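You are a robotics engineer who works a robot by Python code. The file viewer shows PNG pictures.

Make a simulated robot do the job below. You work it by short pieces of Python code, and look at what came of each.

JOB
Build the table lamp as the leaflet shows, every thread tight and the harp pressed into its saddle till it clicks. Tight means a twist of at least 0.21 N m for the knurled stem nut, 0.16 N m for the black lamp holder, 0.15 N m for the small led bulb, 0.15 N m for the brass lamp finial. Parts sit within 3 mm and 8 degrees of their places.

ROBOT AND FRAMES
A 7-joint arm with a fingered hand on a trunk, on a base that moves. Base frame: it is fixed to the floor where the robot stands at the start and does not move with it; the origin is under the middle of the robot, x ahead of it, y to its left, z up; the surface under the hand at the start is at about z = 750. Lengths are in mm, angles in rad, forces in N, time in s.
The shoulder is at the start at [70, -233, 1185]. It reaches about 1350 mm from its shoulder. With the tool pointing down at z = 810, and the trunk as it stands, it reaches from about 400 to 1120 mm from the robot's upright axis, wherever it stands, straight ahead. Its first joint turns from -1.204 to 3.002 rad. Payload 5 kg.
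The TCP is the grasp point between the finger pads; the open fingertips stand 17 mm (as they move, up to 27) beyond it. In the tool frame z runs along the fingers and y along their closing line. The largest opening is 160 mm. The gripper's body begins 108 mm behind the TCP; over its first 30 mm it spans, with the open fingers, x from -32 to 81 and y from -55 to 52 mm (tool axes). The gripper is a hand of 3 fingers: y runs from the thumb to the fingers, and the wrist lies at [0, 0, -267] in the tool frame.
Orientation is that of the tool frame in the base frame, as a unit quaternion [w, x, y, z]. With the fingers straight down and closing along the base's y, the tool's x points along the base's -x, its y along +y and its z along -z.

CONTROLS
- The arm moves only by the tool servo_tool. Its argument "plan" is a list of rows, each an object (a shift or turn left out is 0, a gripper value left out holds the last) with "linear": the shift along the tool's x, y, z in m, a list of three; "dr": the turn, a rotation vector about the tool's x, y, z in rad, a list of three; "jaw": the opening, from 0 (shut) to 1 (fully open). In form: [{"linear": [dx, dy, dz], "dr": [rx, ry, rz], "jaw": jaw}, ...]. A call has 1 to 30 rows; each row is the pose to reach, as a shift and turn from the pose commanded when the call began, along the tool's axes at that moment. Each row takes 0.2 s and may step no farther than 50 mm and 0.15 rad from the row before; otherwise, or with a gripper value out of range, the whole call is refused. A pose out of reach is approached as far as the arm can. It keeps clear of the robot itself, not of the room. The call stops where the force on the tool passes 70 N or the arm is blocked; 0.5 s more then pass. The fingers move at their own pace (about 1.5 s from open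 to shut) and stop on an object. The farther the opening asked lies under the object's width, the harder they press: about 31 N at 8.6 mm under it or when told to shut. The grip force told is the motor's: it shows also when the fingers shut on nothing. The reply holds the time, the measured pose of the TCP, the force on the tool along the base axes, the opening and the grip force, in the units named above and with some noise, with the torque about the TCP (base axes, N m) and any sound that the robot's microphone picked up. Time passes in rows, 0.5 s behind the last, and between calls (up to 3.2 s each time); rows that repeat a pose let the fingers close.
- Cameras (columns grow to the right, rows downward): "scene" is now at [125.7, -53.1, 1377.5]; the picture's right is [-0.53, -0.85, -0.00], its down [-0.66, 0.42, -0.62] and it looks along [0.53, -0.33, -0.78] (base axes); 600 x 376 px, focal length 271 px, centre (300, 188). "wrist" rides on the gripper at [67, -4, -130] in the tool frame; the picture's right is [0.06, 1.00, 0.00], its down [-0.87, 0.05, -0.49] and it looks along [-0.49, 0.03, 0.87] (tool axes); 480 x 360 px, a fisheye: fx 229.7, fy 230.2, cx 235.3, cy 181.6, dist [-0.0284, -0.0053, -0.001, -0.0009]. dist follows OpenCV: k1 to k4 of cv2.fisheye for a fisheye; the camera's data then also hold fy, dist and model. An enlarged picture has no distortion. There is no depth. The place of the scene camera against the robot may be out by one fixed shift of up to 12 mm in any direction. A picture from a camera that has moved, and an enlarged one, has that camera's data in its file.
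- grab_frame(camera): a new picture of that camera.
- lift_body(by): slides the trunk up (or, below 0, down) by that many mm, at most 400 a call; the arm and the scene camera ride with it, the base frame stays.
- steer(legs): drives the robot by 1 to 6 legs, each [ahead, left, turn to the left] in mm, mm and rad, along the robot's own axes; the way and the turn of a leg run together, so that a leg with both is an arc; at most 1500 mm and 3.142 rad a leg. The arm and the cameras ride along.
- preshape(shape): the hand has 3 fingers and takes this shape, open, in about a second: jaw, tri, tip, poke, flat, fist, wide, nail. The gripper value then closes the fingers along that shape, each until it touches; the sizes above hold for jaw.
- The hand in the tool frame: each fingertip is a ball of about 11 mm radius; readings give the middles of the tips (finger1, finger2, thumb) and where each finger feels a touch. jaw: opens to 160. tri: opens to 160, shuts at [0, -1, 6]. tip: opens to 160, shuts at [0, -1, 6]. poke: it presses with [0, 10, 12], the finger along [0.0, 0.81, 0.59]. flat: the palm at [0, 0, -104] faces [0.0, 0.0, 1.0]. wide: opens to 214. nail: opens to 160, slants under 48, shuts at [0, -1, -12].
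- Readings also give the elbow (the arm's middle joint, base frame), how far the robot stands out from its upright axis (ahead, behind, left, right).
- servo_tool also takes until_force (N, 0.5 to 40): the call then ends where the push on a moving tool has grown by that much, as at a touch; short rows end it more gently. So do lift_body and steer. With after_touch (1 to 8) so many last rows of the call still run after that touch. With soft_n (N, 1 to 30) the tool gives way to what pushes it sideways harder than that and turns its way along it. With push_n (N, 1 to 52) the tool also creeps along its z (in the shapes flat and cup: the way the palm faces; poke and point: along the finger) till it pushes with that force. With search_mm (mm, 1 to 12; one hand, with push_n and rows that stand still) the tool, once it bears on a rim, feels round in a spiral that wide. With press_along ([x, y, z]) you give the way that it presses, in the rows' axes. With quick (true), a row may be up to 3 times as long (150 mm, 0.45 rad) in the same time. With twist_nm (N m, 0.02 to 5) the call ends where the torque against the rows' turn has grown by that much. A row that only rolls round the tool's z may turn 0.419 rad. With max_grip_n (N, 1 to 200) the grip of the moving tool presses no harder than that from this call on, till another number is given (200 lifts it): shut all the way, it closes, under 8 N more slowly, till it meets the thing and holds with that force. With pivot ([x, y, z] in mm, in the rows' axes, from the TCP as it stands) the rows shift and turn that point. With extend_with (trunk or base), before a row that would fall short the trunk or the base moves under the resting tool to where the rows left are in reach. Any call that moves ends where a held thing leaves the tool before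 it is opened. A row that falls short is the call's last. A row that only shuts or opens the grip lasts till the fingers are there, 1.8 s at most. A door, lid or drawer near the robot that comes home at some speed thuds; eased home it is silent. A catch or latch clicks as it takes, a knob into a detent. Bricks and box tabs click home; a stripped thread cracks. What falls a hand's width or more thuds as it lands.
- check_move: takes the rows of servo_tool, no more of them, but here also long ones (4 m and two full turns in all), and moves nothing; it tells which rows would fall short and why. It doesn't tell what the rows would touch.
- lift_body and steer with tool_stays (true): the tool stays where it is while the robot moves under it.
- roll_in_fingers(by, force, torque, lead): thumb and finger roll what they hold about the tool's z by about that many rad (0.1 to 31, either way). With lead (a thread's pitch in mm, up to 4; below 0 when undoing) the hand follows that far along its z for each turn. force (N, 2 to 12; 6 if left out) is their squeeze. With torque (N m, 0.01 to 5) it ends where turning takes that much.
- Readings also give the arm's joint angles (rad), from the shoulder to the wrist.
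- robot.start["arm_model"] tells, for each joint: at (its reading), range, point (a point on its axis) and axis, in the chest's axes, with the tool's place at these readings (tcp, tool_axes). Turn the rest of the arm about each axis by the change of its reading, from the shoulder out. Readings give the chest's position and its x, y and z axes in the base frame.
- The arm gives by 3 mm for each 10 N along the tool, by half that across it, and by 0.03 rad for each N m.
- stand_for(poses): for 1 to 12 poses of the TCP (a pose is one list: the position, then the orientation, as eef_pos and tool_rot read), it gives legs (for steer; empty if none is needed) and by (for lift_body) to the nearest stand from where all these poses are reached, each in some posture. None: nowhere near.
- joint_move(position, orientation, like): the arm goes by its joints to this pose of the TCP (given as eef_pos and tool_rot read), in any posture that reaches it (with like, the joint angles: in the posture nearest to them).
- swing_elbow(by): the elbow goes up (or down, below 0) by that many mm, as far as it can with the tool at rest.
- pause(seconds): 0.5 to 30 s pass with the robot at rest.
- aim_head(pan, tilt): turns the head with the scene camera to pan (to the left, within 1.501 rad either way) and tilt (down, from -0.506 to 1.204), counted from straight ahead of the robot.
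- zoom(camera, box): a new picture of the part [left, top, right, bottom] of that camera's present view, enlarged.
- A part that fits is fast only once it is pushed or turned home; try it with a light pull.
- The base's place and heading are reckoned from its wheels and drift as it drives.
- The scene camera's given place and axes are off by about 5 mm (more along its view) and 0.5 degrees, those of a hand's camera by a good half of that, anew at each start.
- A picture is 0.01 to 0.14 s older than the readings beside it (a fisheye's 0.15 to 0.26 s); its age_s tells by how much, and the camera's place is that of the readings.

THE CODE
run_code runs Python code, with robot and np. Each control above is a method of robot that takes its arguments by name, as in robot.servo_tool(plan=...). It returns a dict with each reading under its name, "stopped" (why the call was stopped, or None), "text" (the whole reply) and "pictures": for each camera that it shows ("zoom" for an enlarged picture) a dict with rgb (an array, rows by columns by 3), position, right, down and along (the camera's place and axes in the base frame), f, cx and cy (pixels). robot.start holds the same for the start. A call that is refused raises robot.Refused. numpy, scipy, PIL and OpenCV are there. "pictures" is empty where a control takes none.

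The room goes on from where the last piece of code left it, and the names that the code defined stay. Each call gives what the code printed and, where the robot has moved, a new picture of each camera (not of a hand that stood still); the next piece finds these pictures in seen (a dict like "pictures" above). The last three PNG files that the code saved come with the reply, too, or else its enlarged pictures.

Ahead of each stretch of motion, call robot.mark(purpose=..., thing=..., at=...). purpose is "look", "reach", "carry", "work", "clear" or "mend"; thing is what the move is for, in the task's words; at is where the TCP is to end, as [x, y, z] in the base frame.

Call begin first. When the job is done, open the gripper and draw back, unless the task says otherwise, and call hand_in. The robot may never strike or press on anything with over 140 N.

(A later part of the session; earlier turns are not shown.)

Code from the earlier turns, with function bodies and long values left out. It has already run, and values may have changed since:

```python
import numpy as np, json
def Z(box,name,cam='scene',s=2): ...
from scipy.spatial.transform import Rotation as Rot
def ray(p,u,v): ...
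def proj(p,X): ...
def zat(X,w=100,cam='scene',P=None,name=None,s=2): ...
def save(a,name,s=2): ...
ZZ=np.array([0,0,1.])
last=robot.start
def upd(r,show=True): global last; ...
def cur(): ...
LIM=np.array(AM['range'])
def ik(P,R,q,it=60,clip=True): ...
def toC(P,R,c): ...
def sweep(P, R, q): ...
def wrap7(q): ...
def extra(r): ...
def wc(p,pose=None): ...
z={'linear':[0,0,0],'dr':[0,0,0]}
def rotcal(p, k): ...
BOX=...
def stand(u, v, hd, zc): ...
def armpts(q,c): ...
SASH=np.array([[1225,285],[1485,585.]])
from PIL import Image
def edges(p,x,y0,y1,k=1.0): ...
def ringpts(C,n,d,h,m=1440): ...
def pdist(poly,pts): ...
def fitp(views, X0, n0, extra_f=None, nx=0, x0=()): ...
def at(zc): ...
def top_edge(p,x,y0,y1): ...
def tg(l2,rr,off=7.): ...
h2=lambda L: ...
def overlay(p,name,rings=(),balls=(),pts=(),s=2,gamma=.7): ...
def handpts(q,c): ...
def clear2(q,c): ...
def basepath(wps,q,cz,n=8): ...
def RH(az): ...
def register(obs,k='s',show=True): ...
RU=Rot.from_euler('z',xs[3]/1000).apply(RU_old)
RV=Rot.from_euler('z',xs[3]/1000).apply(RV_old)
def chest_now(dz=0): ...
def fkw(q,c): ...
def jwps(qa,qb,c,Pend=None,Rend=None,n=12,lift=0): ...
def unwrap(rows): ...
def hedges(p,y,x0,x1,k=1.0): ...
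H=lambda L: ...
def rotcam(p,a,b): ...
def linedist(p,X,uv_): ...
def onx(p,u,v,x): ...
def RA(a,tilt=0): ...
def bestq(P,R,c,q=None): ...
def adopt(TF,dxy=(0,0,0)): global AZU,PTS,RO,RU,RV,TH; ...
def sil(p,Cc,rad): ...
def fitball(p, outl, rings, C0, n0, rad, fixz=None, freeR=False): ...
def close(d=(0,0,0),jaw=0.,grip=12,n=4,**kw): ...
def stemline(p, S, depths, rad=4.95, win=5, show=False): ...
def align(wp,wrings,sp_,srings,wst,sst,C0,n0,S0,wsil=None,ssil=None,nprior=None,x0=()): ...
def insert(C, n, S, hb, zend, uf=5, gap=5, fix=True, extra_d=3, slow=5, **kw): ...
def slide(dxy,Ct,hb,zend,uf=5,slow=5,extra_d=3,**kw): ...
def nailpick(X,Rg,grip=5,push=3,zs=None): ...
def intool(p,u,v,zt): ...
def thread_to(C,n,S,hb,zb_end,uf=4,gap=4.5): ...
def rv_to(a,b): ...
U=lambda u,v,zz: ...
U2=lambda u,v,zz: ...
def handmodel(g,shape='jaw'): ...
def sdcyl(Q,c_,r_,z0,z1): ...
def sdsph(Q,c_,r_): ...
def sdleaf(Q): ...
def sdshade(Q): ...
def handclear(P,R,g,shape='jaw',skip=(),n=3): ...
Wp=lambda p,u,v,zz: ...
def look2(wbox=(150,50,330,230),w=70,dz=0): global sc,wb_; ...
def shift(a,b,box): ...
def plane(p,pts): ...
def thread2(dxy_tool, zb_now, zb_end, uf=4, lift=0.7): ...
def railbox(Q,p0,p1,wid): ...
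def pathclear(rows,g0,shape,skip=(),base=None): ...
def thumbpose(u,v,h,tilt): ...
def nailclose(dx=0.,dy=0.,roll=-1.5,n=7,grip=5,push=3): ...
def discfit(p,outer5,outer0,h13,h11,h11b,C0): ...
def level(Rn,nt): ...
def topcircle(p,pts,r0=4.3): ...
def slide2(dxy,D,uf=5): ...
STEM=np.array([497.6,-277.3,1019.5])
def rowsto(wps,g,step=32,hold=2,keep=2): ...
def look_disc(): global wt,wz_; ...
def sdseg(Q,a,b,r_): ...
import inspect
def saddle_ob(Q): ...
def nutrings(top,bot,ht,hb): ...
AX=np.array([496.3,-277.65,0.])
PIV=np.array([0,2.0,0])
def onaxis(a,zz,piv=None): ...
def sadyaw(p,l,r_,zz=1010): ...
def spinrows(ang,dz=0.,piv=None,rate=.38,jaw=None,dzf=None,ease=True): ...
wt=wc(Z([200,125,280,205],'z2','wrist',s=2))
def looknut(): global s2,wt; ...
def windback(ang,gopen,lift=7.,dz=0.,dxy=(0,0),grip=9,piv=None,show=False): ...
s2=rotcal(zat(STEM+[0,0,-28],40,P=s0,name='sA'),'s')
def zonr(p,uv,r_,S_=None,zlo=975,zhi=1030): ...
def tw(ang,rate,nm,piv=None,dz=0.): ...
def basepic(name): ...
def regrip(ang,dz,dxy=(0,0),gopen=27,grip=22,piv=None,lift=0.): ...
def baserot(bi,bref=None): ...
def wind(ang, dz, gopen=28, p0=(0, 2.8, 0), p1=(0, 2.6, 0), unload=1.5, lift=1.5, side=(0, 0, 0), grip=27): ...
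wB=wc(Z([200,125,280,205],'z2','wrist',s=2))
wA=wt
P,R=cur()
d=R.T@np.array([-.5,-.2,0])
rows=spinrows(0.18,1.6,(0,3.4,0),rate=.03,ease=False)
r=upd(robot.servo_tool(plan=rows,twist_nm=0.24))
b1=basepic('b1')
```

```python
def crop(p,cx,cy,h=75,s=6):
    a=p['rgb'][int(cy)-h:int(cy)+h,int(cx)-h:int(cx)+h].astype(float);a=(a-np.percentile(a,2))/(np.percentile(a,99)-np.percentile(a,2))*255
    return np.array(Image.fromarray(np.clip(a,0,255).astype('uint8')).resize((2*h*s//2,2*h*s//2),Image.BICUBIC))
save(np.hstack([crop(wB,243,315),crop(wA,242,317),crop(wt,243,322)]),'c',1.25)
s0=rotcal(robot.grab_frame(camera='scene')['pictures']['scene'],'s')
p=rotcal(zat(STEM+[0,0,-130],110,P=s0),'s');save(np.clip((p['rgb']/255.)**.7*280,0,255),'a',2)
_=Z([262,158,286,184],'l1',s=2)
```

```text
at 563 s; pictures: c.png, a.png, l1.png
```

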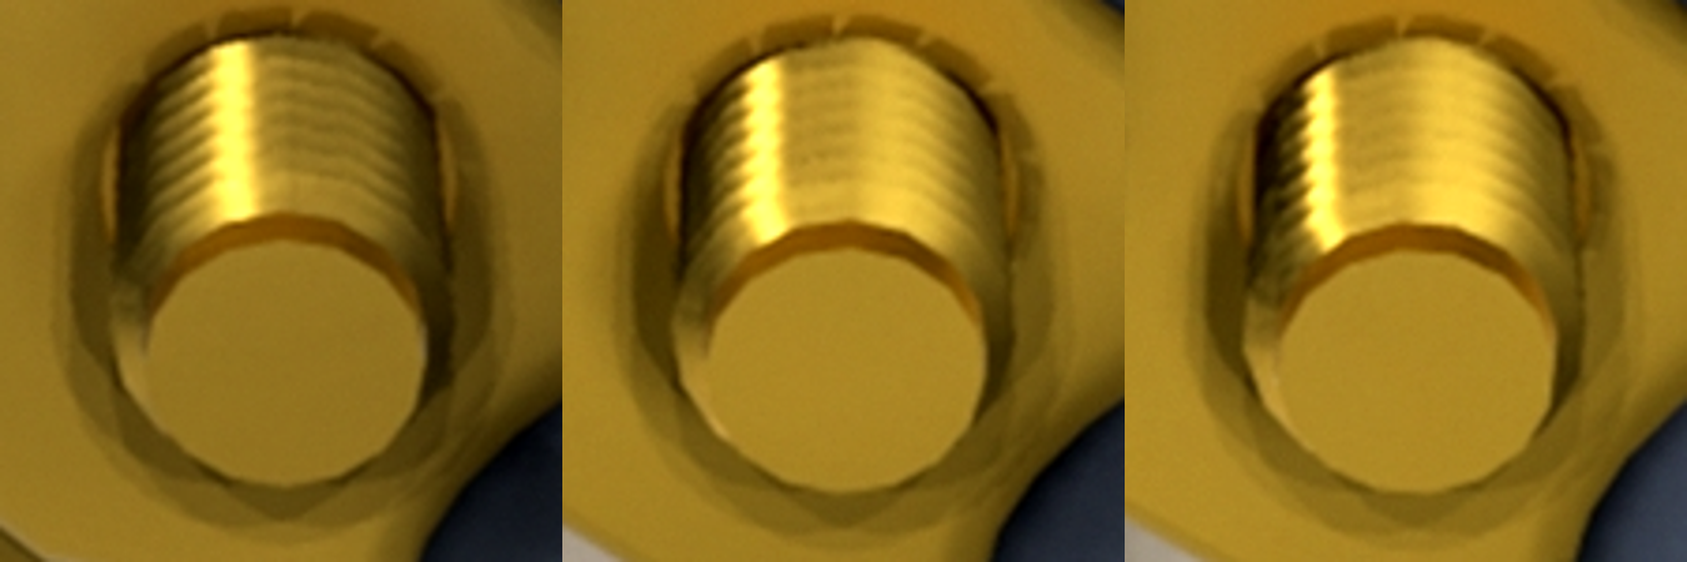

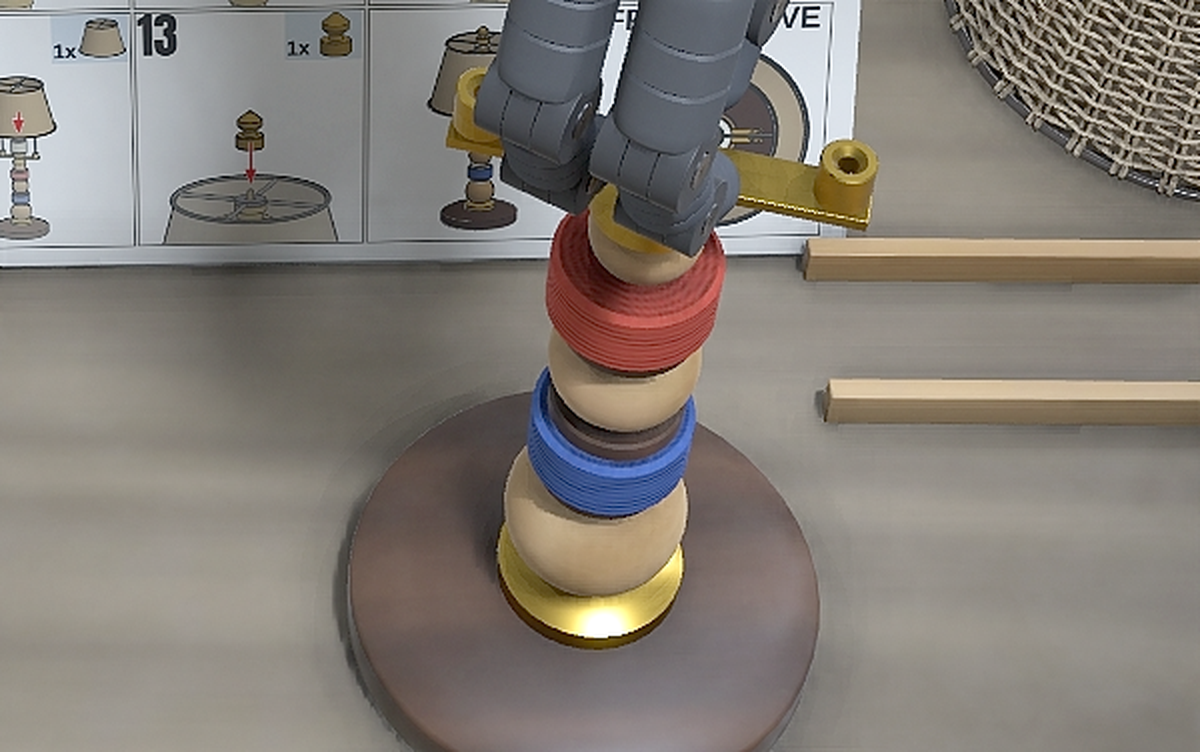

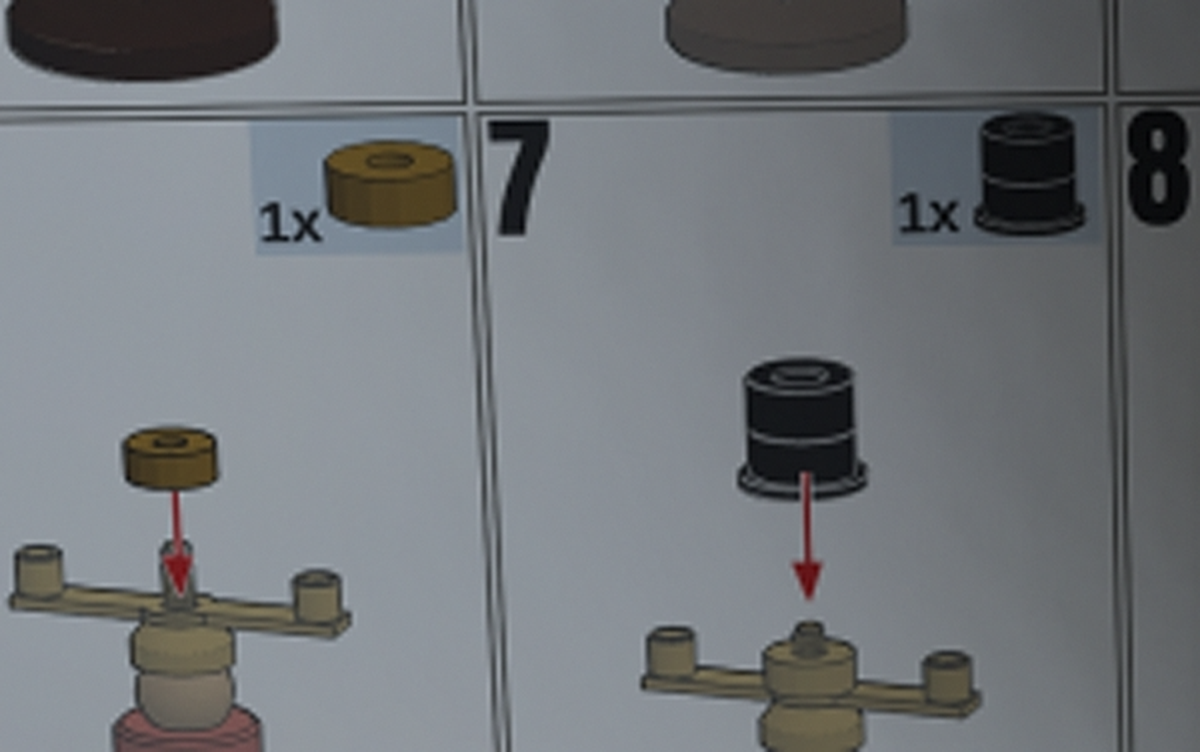

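```python
P,R=cur()
def tray(p,u,v,pose=None):
    P,R=pose or cur();o,d=ray(p,u,v);return R.T@(o-P),R.T@d
def atx(p,u,v,x):
    o,d=tray(p,u,v);return o+d*(x-o[0])/d[0]
cv=lambda u,v:((u-1125)/3.75+243-75-.5+.13,v/3.75+322-75-.5+.13)
from scipy.optimize import least_squares
top=[cv(1279,372),cv(1557,372),cv(1417,251),cv(1417,493)]
hole=[cv(1410,36)]
nt_=[((u-768)/1.6-.2,v/1.6-.2) for u,v in((1143,286),(1048,316),(1366,500),(1088,643),(1180,656))]
nb_=[((u-768)/1.6-.2,v/1.6-.2) for u,v in((1141,224),(1050,252))]
def f(x):
    C=np.array([x[0],x[1],0]);o=[]
    o+=pdist(proj(wt,ringpts(C,ZZ,x[5],x[2],360)),np.array(top))
    o+=pdist(proj(wt,ringpts(C,ZZ,30.3,x[3]-.5,360)),np.array(nt_))
    o+=pdist(proj(wt,ringpts(C,ZZ,30.3,x[4]+.5,360)),np.array(nb_))
    return o
r_=least_squares(f,[494,-278,1019.5,1007,995,8.5]);print(r_.x,r_.fun.round(1),'protrusion',r_.x[2]-r_.x[3],'nut h',r_.x[3]-r_.x[4])
a=np.array(Image.open('l1.png'));save(a[530:752,620:1000],'a',3.2);save(a[400:700,0:380],'b',3.2)
```

```text
[ 493.68 -276.79 1018.61 1007.89  994.32    8.1 ] [ 0.  -0.1  0.   0.  -0.2  0.2  0.1  0.7 -0.7  0.7 -0.8] protrusion 10.720518228877609 nut h 13.574962220023053
at 563 s; pictures: a.png, b.png
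```

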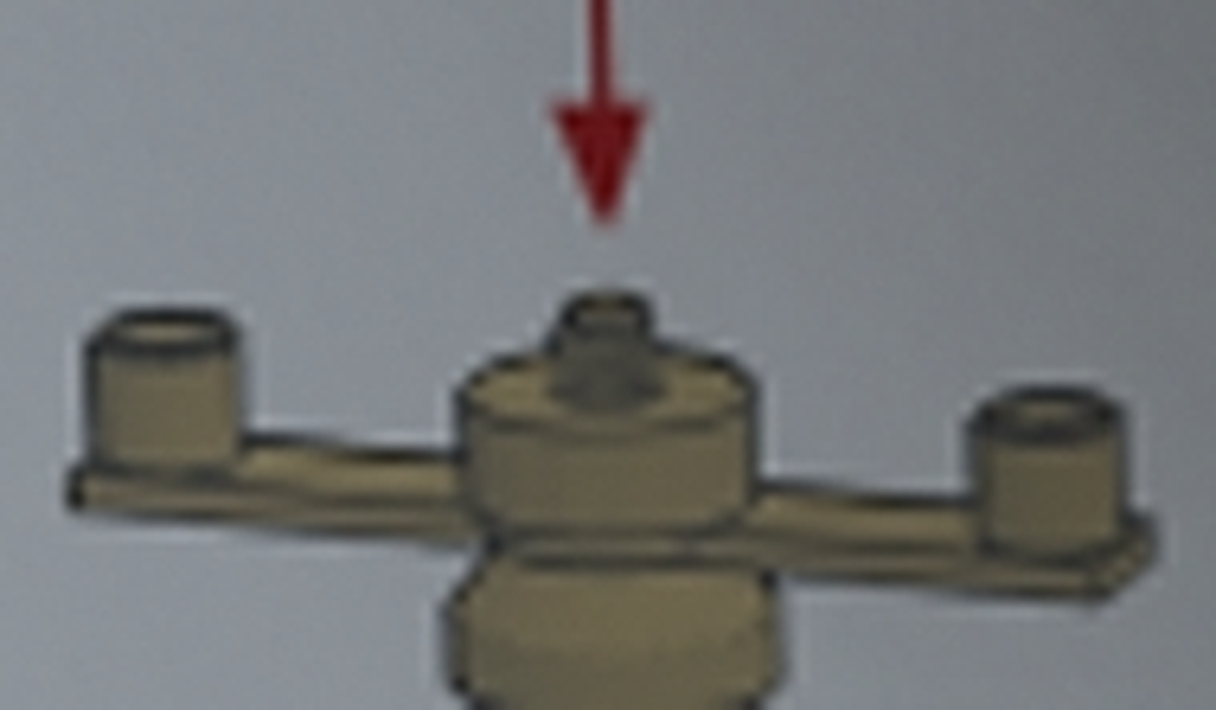

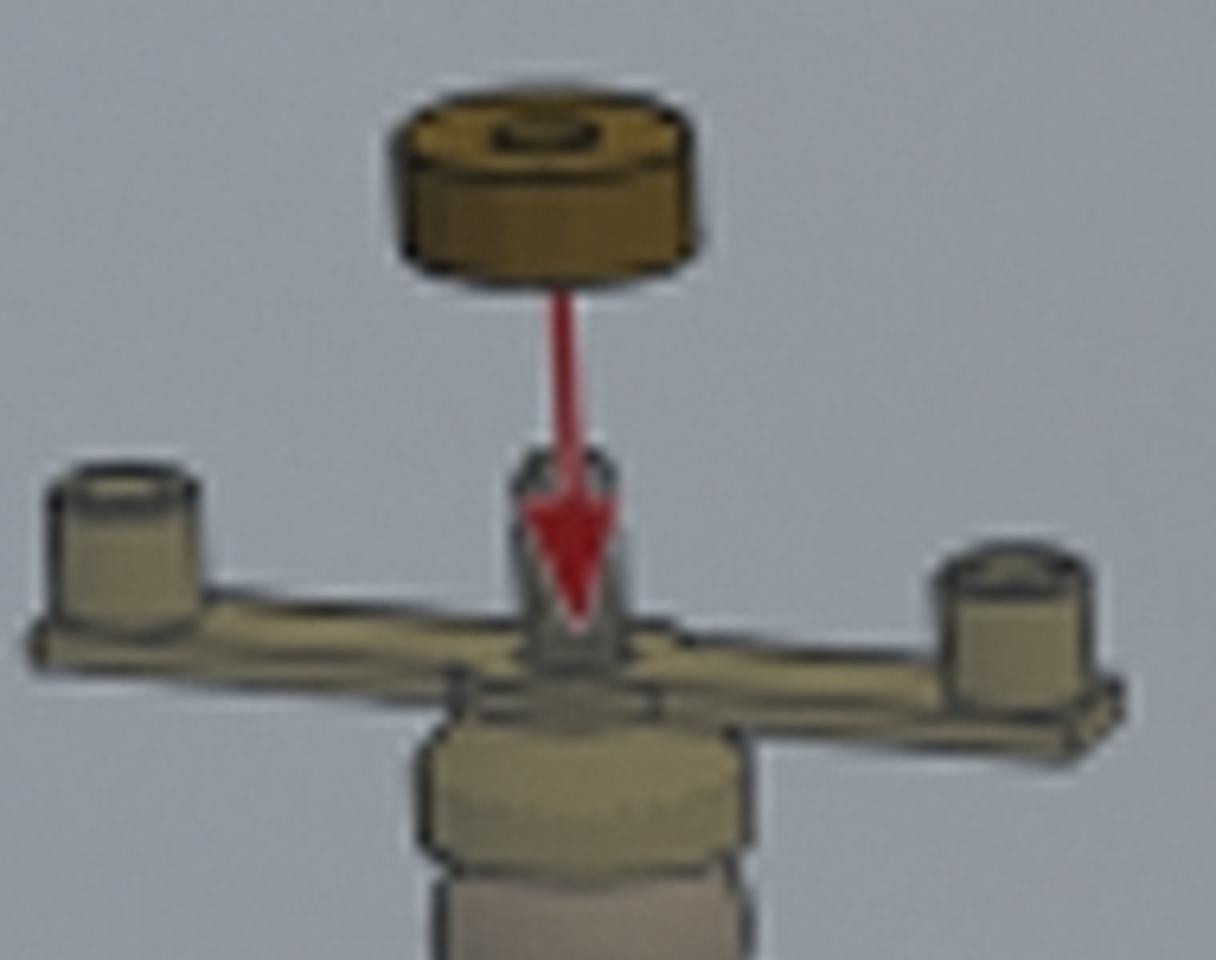

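```python
def prot(top,nt,nb):
    top,nt,nb=[np.array(H(L)) for L in(top,nt,nb)]
    def f(x):
        C=np.array([x[0],x[1],0]);o=[]
        o+=pdist(proj(wt,ringpts(C,ZZ,8.1,x[2],360)),top)
        o+=pdist(proj(wt,ringpts(C,ZZ,30.3,x[3]-.5,360)),nt)
        o+=pdist(proj(wt,ringpts(C,ZZ,30.3,x[4]+.5,360)),nb)
        return o
    r_=least_squares(f,[494,-278,1019.5,1007,995]);return round(r_.x[2]-r_.x[3],2),round(r_.x[3]-r_.x[4],2),np.abs(r_.fun).max().round(1)
print('start 0.4rad',prot([(383,628),(530,628),(456,564),(456,693)],[(427,329),(312,370),(229,446),(713,603),(477,797),(272,732),(208,647)],[(425,248),(315,283),(535,257)]))
print('after 2 strokes',prot([(385,623),(533,623),(459,559),(459,689)],[(378,319),(499,313),(279,383),(716,540),(693,637),(418,772),(313,737),(232,660)],[(380,238),(494,233),(279,294)]))
print('505: +0',prot([(399,675),(553,675),(476,608),(476,741)],[(353,364),(472,336),(592,366),(363,793),(481,813)],[(356,286),(472,261),(585,286)]))
print('524: +31',prot([(426,694),(582,694),(504,628),(504,760)],[(426,355),(549,351),(645,391),(766,587),(448,826),(333,793)],[(424,279),(544,276),(320,332)]))
print('547: +135',prot([(375,697),(529,697),(452,629),(452,763)],[(340,370),(462,350),(583,385),(717,556),(708,658),(556,808),(440,828),(328,805)],[(345,291),(460,273),(572,304)]))
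print('556: +155',prot([(415,674),(566,674),(490,608),(490,739)],[(410,344),(531,338),(746,568),(441,802),(330,763)],[(410,268),(527,263),(310,321)]))
```

```text
start 0.4rad (np.float64(6.18), np.float64(14.71), np.float64(1.4))
after 2 strokes (np.float64(8.37), np.float64(15.06), np.float64(3.0))
505: +0 (np.float64(9.87), np.float64(13.12), np.float64(1.7))
524: +31 (np.float64(9.95), np.float64(13.03), np.float64(3.4))
547: +135 (np.float64(10.53), np.float64(12.96), np.float64(1.8))
556: +155 (np.float64(10.59), np.float64(13.33), np.float64(2.1))
at 563 s; pictures: none, as the robot has not moved
```

```python
P,R=cur()
lev=Rot.from_matrix(R.T@RA(-33.1)).as_rotvec();print(lev)
g=28/160;p0=np.array([0,3.9,0]);p1=np.array([0,2.6,0]);ang=1.18
rows=[dict(linear=[0,0,-.001],dr=[0,0,-.03],jaw=g),dict(linear=[0,0,-.0035],dr=[lev[0]*.5,lev[1]*.5,-.05],jaw=g)]
side=R.T@np.array([-.3,0,0])
for k in(.2,.5,.8,1):
    th=-.05-(ang-.05)*k;Rk=Rot.from_rotvec([lev[0],lev[1],0])*Rot.from_euler('z',th)
    l=p0+side-Rk.apply(p0+(p1-p0)*k)+[0,0,-3.5];rows.append(dict(linear=[float(v)/1000 for v in l],dr=[float(v) for v in Rk.as_rotvec()],jaw=g))
rows[1]['dr']=[float(lev[0]),float(lev[1]),-.05]
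e=dict(rows[-1]);e['linear']=e['linear'][:2]+[-.0018];rows+=[e]+[dict(e,jaw=0.)]*3
r=upd(robot.servo_tool(plan=rows,max_grip_n=29))
r=tw(0.35,.07,0.55,piv=(0,2.8,0),dz=0.2)
wA=wc(Z([200,125,280,205],'z2','wrist',s=2))
if not r['stopped'] and r['wrist_torque'][2]<0.38:
    r=tw(1.4,.06,max(.12,0.46-r['wrist_torque'][2]),piv=(0,3.2,0),dz=0.3)
b1=basepic('b1');print('base',baserot(b1),last['touch'])
looknut();save(np.clip((np.hstack([wA['rgb'],wt['rgb']])/255.)**.75*265,0,255),'z2',1.6)
```

```text
[-0.02 -0.01 -0.  ]
t 566.6 stop None pos [493.0, -277.7, 1015.3] az 260.3 tilt 0.2 roll -0.1 F [-2.0, -0.2, 0.8] T [-0.01, -0.05, -0.11] gap 20.9 grip 29.5
     {'mean force': [-1.75, 0.65, 1.64], 'fingertips': [[14.8, 15.6, 5.3], [-14.5, 17.8, 6.1], [0.4, -22.7, 3.4]], 'touch': [[11.3, 9.0, 6.5], [-10.3, 12.4, 6.2], [-1.9, -13.8, 5.4]], 'joint angles': [1.902, 0.784, -2.107, 2.18, -1.192, 0.024, -0.642], 'elbow': [173.0, -514.1, 1532.4], "joints allow a turn about the tool's z of": [3.665, -2.269]}
t 568.0 a 14.2 pos [493.3, -278.1, 1015.4] T [-0.05, -0.05, 0.28] F [-5.1, -2.4, 5.9] grip 28.6 gap 20.1 None
t 569.4 a 3.1 pos [493.4, -277.0, 1019.6] T [0.02, -0.04, 0.06] F [-4.0, 1.0, 2.6] grip 29.3 gap 16.5 stopped in row 5: the torque grew by the amount asked; the commanded pose is now the measured one
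base ((np.float64(0.9927663101811863), np.float64(1.0)), array([-1. ,  1.7])) [[9.1, 7.6, 15.2], [-10.4, 10.2, 12.0], [0.1, -14.2, 12.3]]
at 569 s; pictures: scene, wrist, sA.png, z2.png
```

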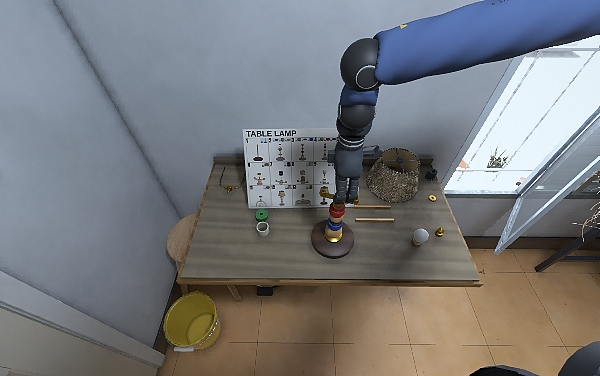

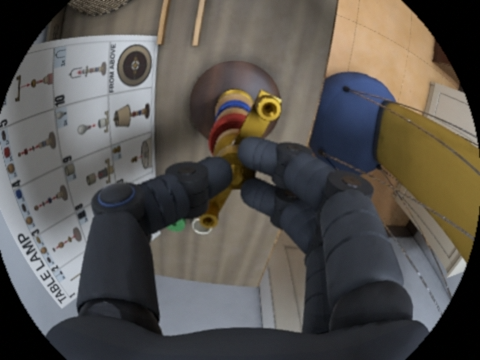

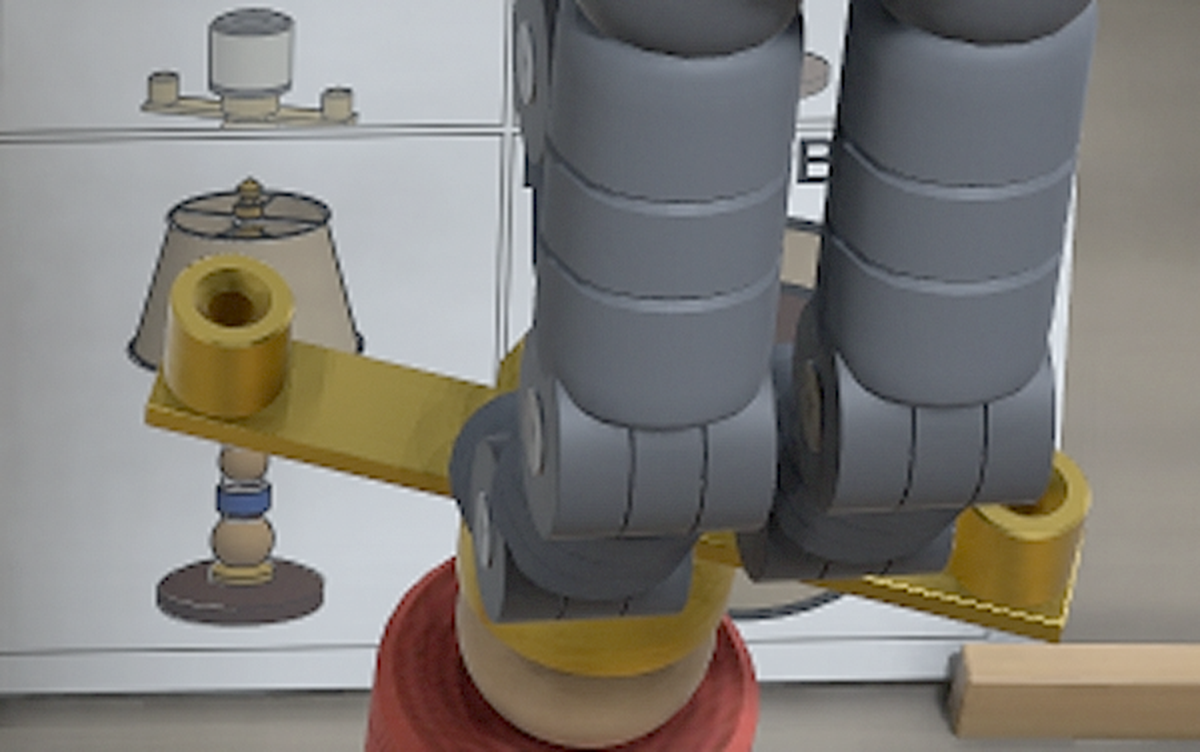

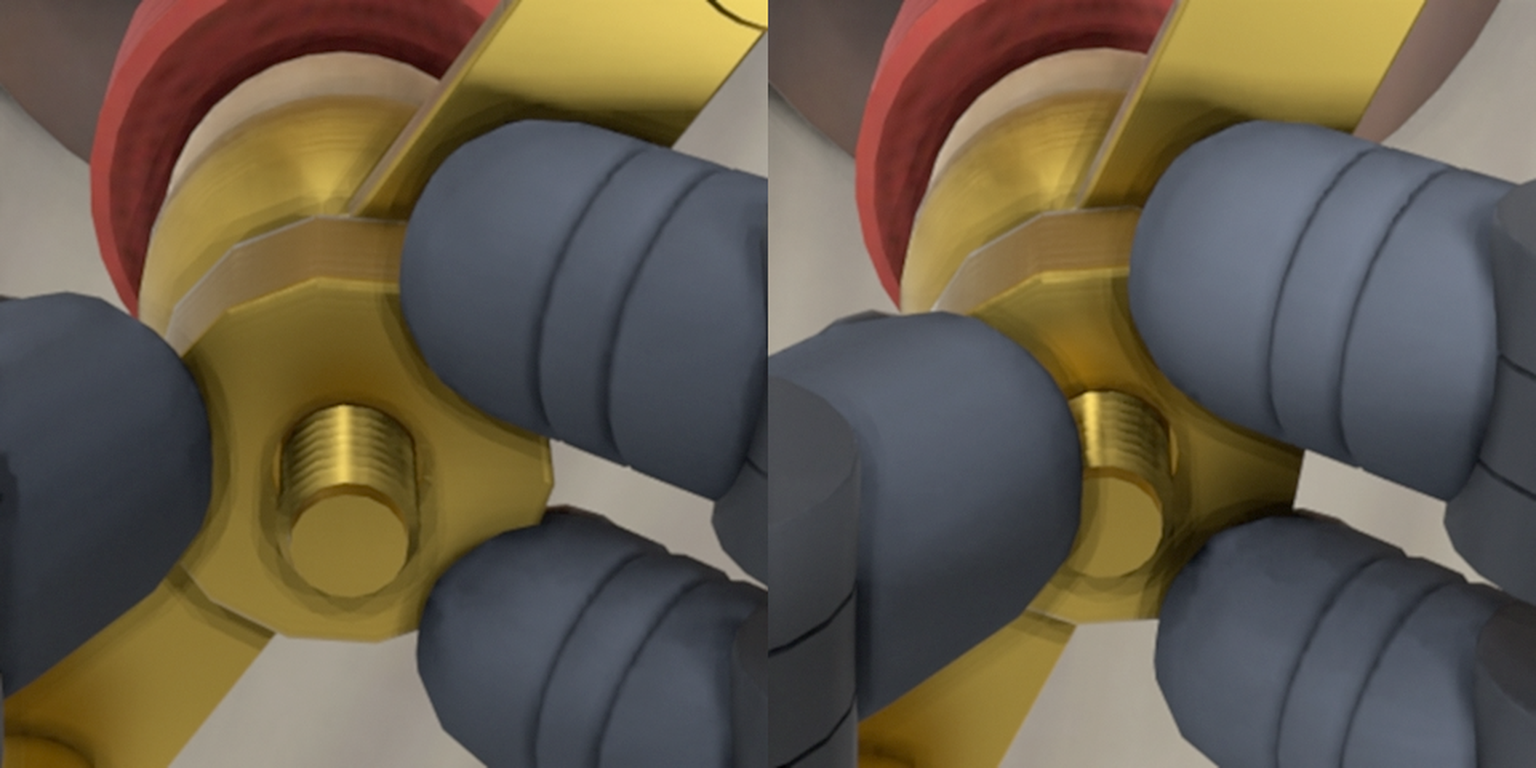

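```python
print(BOX,SASH)
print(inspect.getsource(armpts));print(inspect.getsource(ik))
import time
def Rlev(az,mode):
    zt=np.cos(np.radians(az))*RU+np.sin(np.radians(az))*RV
    if mode=='thumbdown':yt=ZZ;return np.stack([np.cross(yt,zt),yt,zt],1)
    if mode=='thumbup':yt=-ZZ;return np.stack([np.cross(yt,zt),yt,zt],1)
    xt=ZZ if mode=='camup' else -ZZ;return np.stack([xt,np.cross(zt,xt),zt],1)
Ph=np.r_[494,-278,1140.]
t0=time.time()
q0=np.array(last['joint angles'])
for az in(70,90,110):
  for (u,v,hd) in((370,-460,100),(370,-560,100),(370,-660,100),(300,-600,70),(300,-600,45)):
    c=stand(u,v,hd,1410);out=[]
    R_=Rlev(az,'camup');Pc,Rc=toC(Ph,R_,c);best=(-9,None)
    for qi in([1.9,.8,-2,2.1,0,-1,0],[1.,.5,-1.2,2,0,-1,0],[.5,.3,-.5,2,0,-.5,0]):
        for q in sweep(Pc,Rc,np.array(qi,float)):
            m=np.minimum(q-LIM[:,0],LIM[:,1]-q)[:6].min()
            if m>best[0]:best=(m,q)
    print(az,(u,v,hd),round(best[0],2),None if best[1] is None else wrap7(best[1]).round(2))
print(time.time()-t0)
```

```text
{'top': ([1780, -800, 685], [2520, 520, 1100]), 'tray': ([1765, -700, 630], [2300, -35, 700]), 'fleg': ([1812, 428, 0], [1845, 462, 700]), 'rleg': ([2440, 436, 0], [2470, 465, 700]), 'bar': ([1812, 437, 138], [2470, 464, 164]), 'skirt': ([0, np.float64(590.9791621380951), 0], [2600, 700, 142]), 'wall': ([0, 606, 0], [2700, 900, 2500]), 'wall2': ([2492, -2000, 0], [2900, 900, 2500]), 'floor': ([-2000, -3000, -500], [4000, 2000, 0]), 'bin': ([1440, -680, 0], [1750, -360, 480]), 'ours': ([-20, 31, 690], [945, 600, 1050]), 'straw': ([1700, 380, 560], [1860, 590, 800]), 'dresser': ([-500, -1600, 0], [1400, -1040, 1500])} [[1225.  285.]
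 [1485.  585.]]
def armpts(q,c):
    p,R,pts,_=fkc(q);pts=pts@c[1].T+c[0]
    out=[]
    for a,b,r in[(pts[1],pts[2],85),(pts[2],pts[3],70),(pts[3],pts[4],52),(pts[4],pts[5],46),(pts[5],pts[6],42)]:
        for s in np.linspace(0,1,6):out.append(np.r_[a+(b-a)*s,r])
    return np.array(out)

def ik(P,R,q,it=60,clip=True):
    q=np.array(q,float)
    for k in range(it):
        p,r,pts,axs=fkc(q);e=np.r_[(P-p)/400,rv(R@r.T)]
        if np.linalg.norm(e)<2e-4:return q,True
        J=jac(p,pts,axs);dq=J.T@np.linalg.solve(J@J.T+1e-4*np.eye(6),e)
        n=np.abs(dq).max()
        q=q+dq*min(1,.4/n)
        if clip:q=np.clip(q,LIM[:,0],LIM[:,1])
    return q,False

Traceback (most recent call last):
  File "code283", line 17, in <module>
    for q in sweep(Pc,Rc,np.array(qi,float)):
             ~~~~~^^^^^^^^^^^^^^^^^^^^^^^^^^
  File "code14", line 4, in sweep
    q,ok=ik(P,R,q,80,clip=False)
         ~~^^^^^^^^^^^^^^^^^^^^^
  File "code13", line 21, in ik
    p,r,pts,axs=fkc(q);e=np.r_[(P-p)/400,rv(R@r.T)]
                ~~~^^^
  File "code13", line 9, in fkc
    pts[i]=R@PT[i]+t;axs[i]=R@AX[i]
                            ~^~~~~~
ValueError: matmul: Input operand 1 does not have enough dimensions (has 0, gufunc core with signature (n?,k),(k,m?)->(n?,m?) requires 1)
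at 569 s; pictures: none, as the robot has not moved
```

```python
SAX=AX.copy();AX=np.array(robot.start['arm_model']['axis'],float);AX/=np.linalg.norm(AX,axis=1)[:,None]
def onaxis(a,zz,piv=None):
    R_=RA(a);p=PIV if piv is None else piv
    return np.r_[SAX[:2],zz]-R_@p,R_
print(fkw(np.array(last['joint angles']),chest_now())[0],cur()[0])
t0=time.time()
for az in(70,90,110):
  for (u,v,hd) in((370,-460,100),(370,-560,100),(370,-660,100),(300,-600,70),(300,-600,45)):
    c=stand(u,v,hd,1410);out=[]
    R_=Rlev(az,'camup');Pc,Rc=toC(Ph,R_,c);best=(-9,None)
    for qi in([1.9,.8,-2,2.1,0,-1,0],[1.,.5,-1.2,2,0,-1,0],[.5,.3,-.5,2,0,-.5,0]):
        for q in sweep(Pc,Rc,np.array(qi,float)):
            m=np.minimum(q-LIM[:,0],LIM[:,1]-q)[:6].min()
            if m>best[0]:best=(m,q)
    print(az,(u,v,hd),round(best[0],2),None if best[1] is None else wrap7(best[1]).round(2))
print(time.time()-t0)
```

```text
[ 495.51 -272.98 1023.11] [ 493.4 -277.  1019.6]
70 (370, -460, 100) 0.06 [-0.06  0.07 -0.67  2.45  1.31 -0.28  0.83]
70 (370, -560, 100) 0.23 [ 0.06  0.06 -0.52  2.28  1.21 -0.4   0.93]
70 (370, -660, 100) 0.41 [ 0.17  0.01 -0.38  2.1   1.05 -0.46  1.03]
70 (300, -600, 70) 0.4 [ 0.29 -0.   -0.86  2.01  1.03 -0.55  1.18]
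70 (300, -600, 45) 0.3 [ 0.67 -0.1  -1.48  1.78  1.16 -0.75  1.55]
90 (370, -460, 100) -0.02 [-0.36 -0.39  0.07  2.53 -0.04 -0.57  1.26]
90 (370, -560, 100) 0.14 [ 0.24  0.66 -0.89  2.37  1.29 -0.69  1.42]
90 (370, -660, 100) 0.33 [ 0.39  0.71 -0.89  2.18  1.11 -0.78  1.68]
90 (300, -600, 70) 0.44 [ 0.9   0.52 -1.55  2.08  1.   -0.83  2.02]
90 (300, -600, 45) 0.54 [ 0.97  0.14 -1.63  1.88  0.67 -0.76  2.23]
110 (370, -460, 100) -0.02 [-0.37  0.41 -0.04  2.53  0.02 -0.55  1.93]
110 (370, -560, 100) 0.16 [ 1.26  1.08 -2.18  2.36  1.31 -0.66  2.2 ]
110 (370, -660, 100) 0.34 [ 1.39  1.07 -2.17  2.17  1.05 -0.7   2.52]
110 (300, -600, 70) 0.46 [ 1.37  0.66 -2.03  2.06  0.74 -0.58  2.66]
110 (300, -600, 45) 0.66 [ 1.14  0.26 -1.68  1.85  0.32 -0.41  2.64]
1.714402198791504
at 569 s; pictures: none, as the robot has not moved
```

```python
P,R=cur();st=intool(wt,434,662,-0.8);print(st,R.T@(Wp(wt,434,662,1019.0)-P))
p=np.array([st[0]*.6,st[1],0]);tgt=np.array([0,2.6,0]);ang=0.2;g=29/160
rows=[dict(z,jaw=g)]
for k,dz in((.4,1.5),(.8,4.5),(1,7.5),(1,8.6)):
    pp=p+(tgt-p)*k;l=p-Rot.from_euler('z',ang*k).apply(pp)+[0,0,dz];rows.append(dict(linear=[float(v)/1000 for v in l],dr=[0,0,ang*k],jaw=g))
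r=upd(robot.servo_tool(plan=rows))
looknut()
```

```text
[-2.56  0.55 -0.8 ] [-3.35  0.61  0.63]
t 572.2 stop None pos [497.0, -279.0, 1010.9] az 217.7 tilt 0.4 roll -0.3 F [0.4, 0.0, 0.1] T [0.01, 0.03, -0.03] gap 29.4 grip 0.0
     {'fingertips': [[14.1, 24.6, 7.1], [-14.8, 24.5, 6.5], [-0.3, -27.6, 5.2]], 'joint angles': [1.861, 0.789, -2.065, 2.175, -1.218, -0.003, 0.101], 'elbow': [174.4, -514.1, 1518.3], "joints allow a turn about the tool's z of": [2.793, -3.142]}
at 572 s; pictures: scene, wrist, z2.png, sA.png
```

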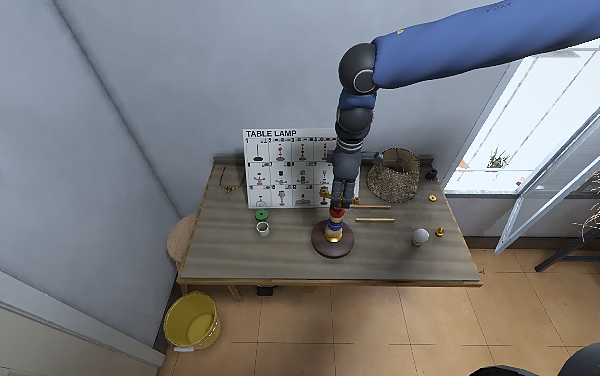

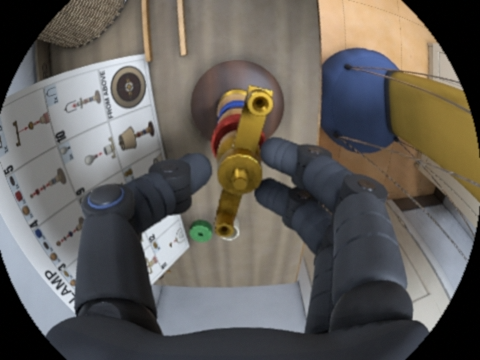

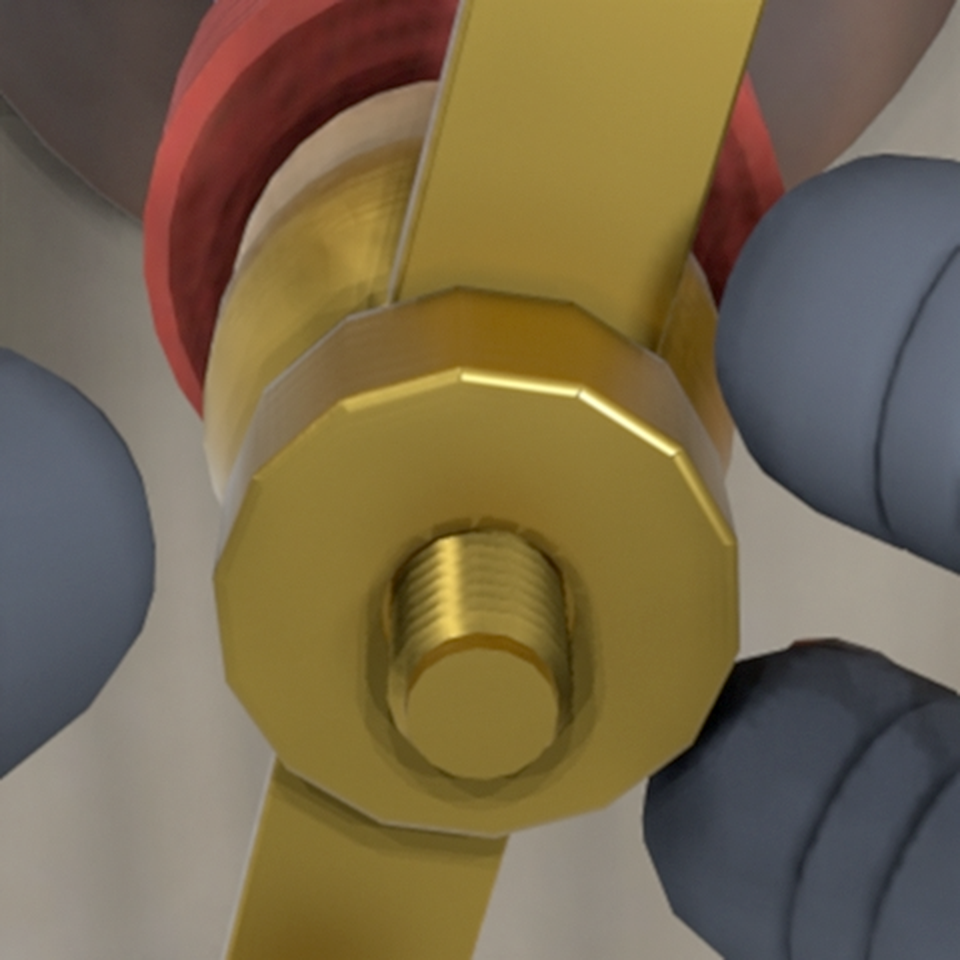

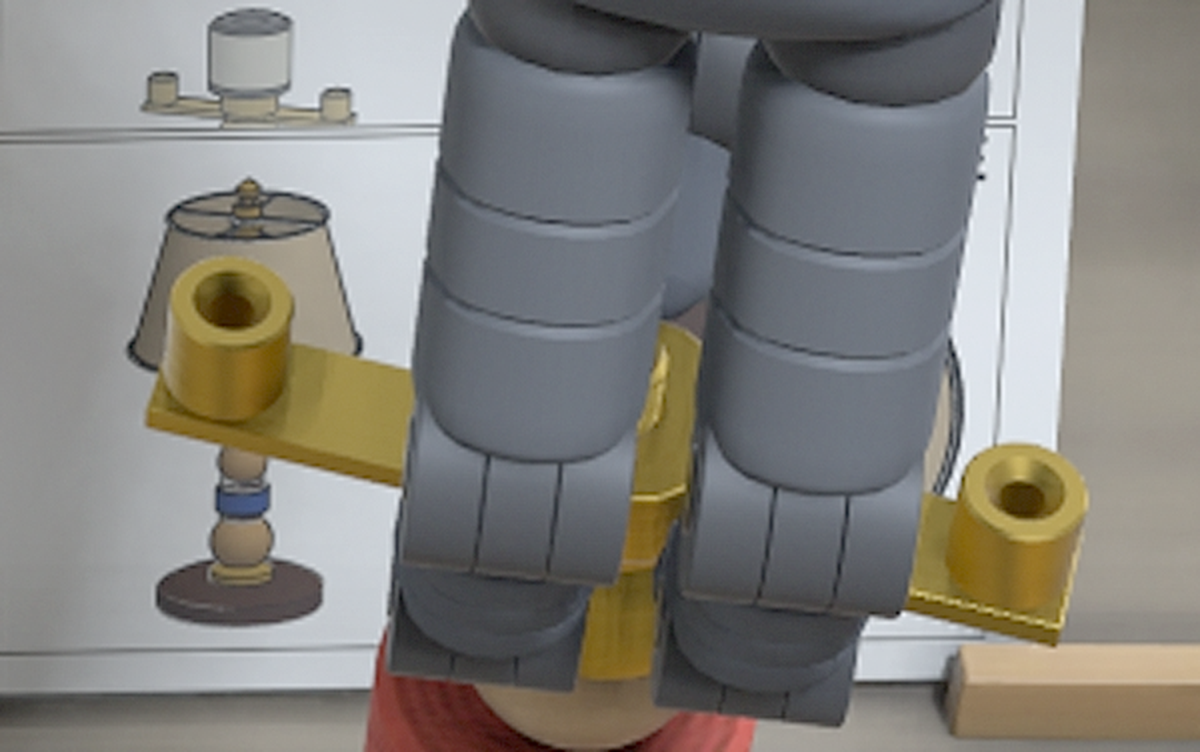

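```python
print(sadyaw(s2,(231,298),(1024,490)))
robot.mark(purpose='mend',thing='saddle',at=[497.,-278.,1010.5])
r=upd(robot.servo_tool(plan=[dict(linear=[-.0004,0,0],dr=[0,0,0],jaw=0.)]*3,max_grip_n=31),False)
wA=wc(Z([200,125,280,205],'z2','wrist',s=2))
rows=[dict(z)]*2+spinrows(-0.50,0,(0,3.0,0),rate=.05,ease=False)
r=upd(robot.servo_tool(plan=rows,push_n=12,twist_nm=0.7));extra(r)
b1=basepic('b1');print('base',baserot(b1))
looknut();save(np.clip((np.hstack([wA['rgb'],wt['rgb']])/255.)**.75*265,0,255),'z2',1.6)
```

```text
(np.float64(-19.0), array([ 492. ,  186.5, 1010. ]), np.float64(96.6))
t 576.8 stop None pos [497.4, -275.4, 1010.4] az 245.5 tilt 0.3 roll 0.3 F [0.2, 4.8, 12.5] T [0.0, 0.42, -0.41] gap 21.4 grip 30.8
     {'fingertips': [[15.7, 18.8, 5.4], [-14.8, 15.9, 5.2], [-0.8, -19.8, 4.5]], 'touch': [[18.2, 16.8, 13.6], [-11.7, 10.3, 4.8], [0.9, -11.8, 4.1]], 'joint angles': [1.859, 0.78, -2.068, 2.162, -1.216, 0.012, -0.387], 'elbow': [180.9, -513.8, 1520.4], "joints allow a turn about the tool's z of": [3.316, -2.618]}
['touch: [[18.2, 16.8, 13.6], [-11.7, 10.3, 4.8], [0.9, -11.8, 4.1]]', "joints allow a turn about the tool's z of: [3.316, -2.618]"]
base ((np.float64(0.9914538895472716), np.float64(1.5)), array([-0.5,  1.6]))
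at 577 s; pictures: scene, wrist, sA.png, z2.png
```

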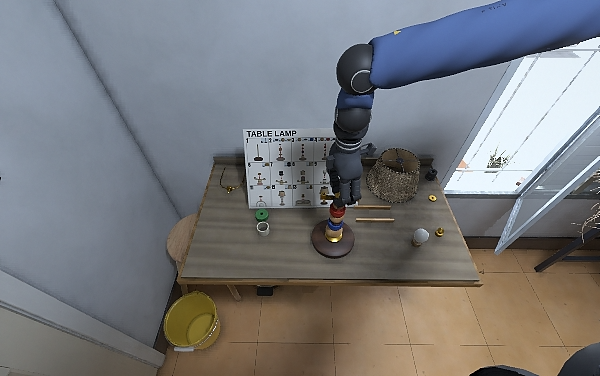

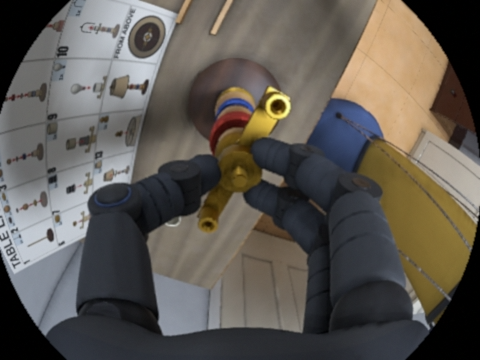

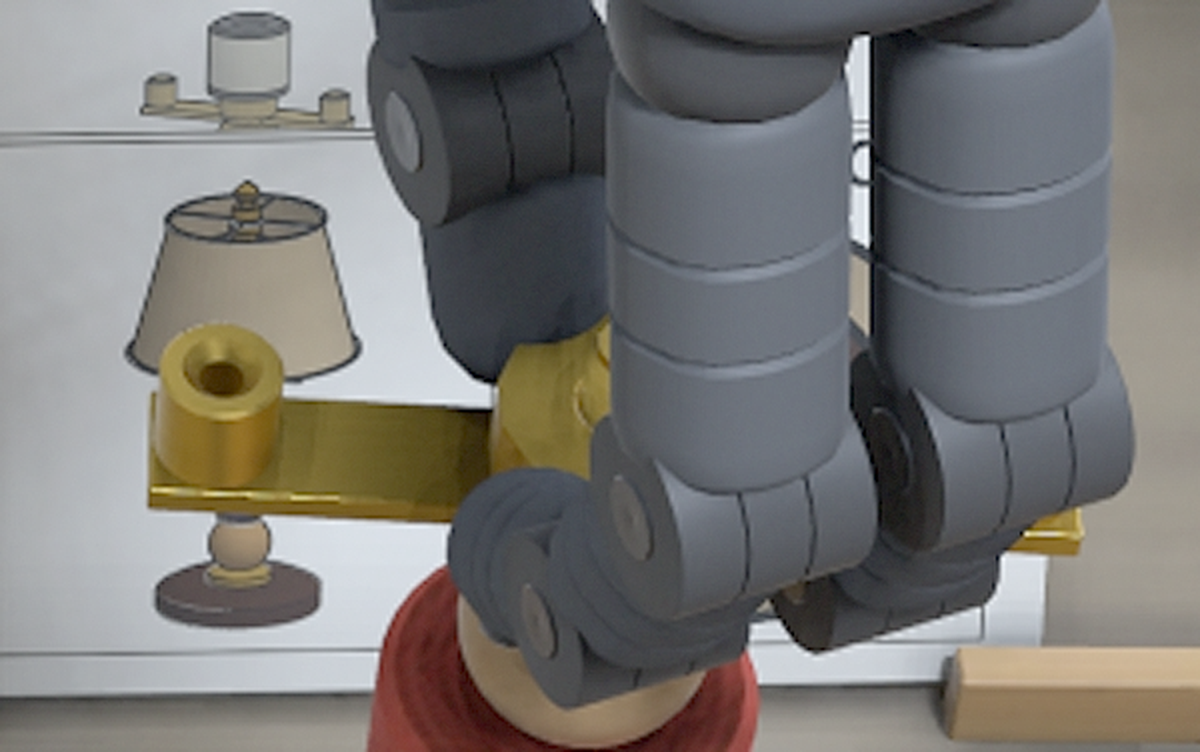

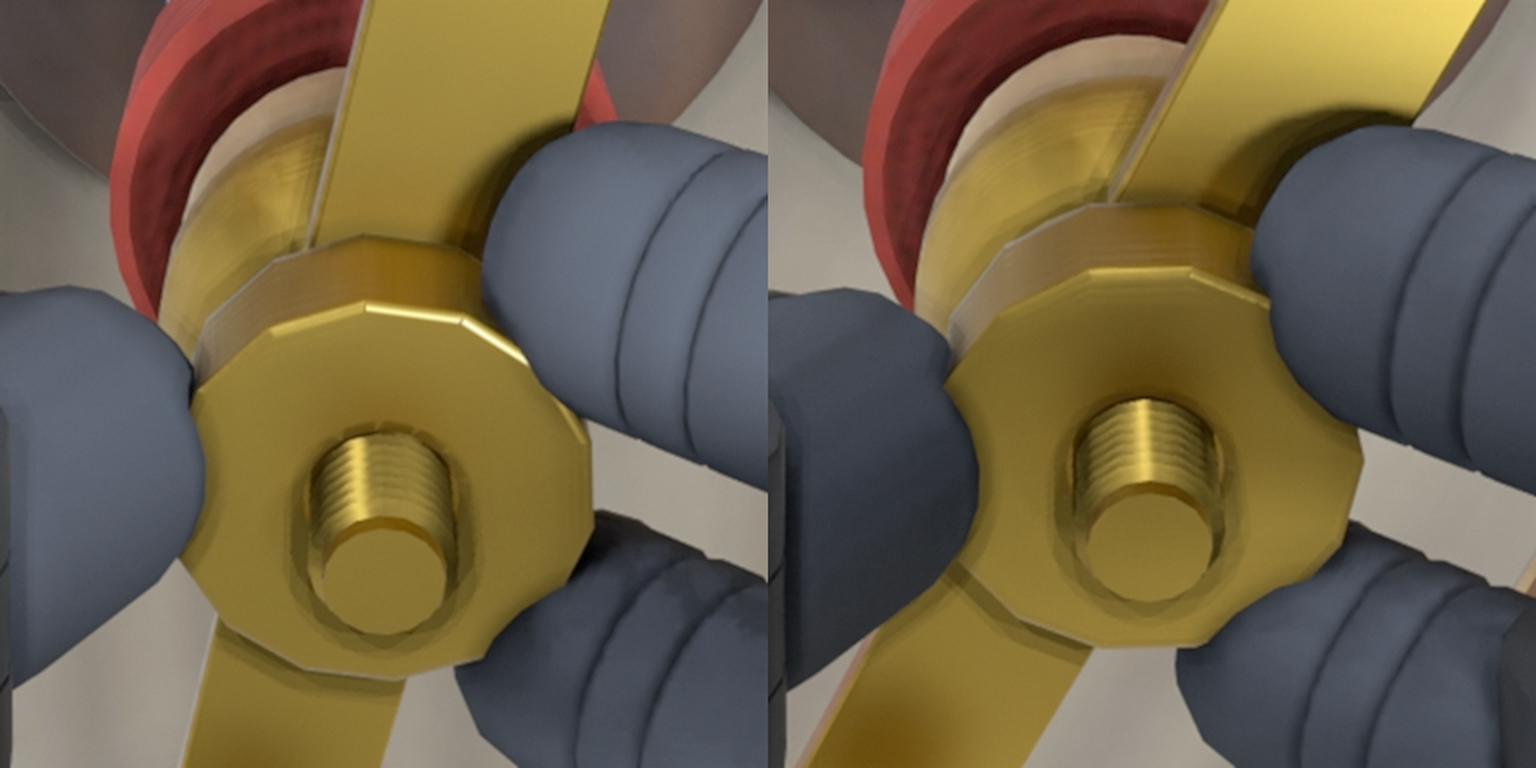

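```python
r=upd(robot.servo_tool(plan=spinrows(-0.13,0,(0,2.4,0),rate=.045,ease=False),push_n=12,twist_nm=0.4),False);print(r['wrist_torque'],r['force'])
robot.mark(purpose='work',thing='knurled stem nut',at=[497.,-278.,1010.5])
wA=wc(Z([200,125,280,205],'z2','wrist',s=2))
r=upd(robot.servo_tool(plan=spinrows(0.42,0,(0,2.4,0),rate=.045,ease=False),push_n=12,twist_nm=0.9))
b1=basepic('b1');print('base',baserot(b1))
looknut();save(np.clip((np.hstack([wA['rgb'],wt['rgb']])/255.)**.75*265,0,255),'z2',1.6)
```

```text
[0.0, 0.4, -0.43] [-1.8, 5.4, 10.5]
t 580.3 stop None pos [497.6, -276.8, 1008.4] az 230.1 tilt 0.0 roll 0.1 F [1.4, 0.7, 12.3] T [0.04, 0.26, 0.14] gap 21.3 grip 31.2
     {'fingertips': [[14.9, 16.4, 3.7], [-15.2, 16.9, 4.3], [0.6, -18.9, 3.1]], 'touch': [[14.1, 13.8, 8.3], [-10.4, 10.5, 5.1], [1.3, -11.1, 3.3]], 'joint angles': [1.836, 0.789, -2.035, 2.162, -1.243, 0.002, -0.12], 'elbow': [178.8, -516.4, 1508.7], "joints allow a turn about the tool's z of": [3.142, -2.967]}
base ((np.float64(0.9885954765366849), np.float64(2.25)), array([1.5, 1.3]))
at 580 s; pictures: scene, wrist, sA.png, z2.png
```

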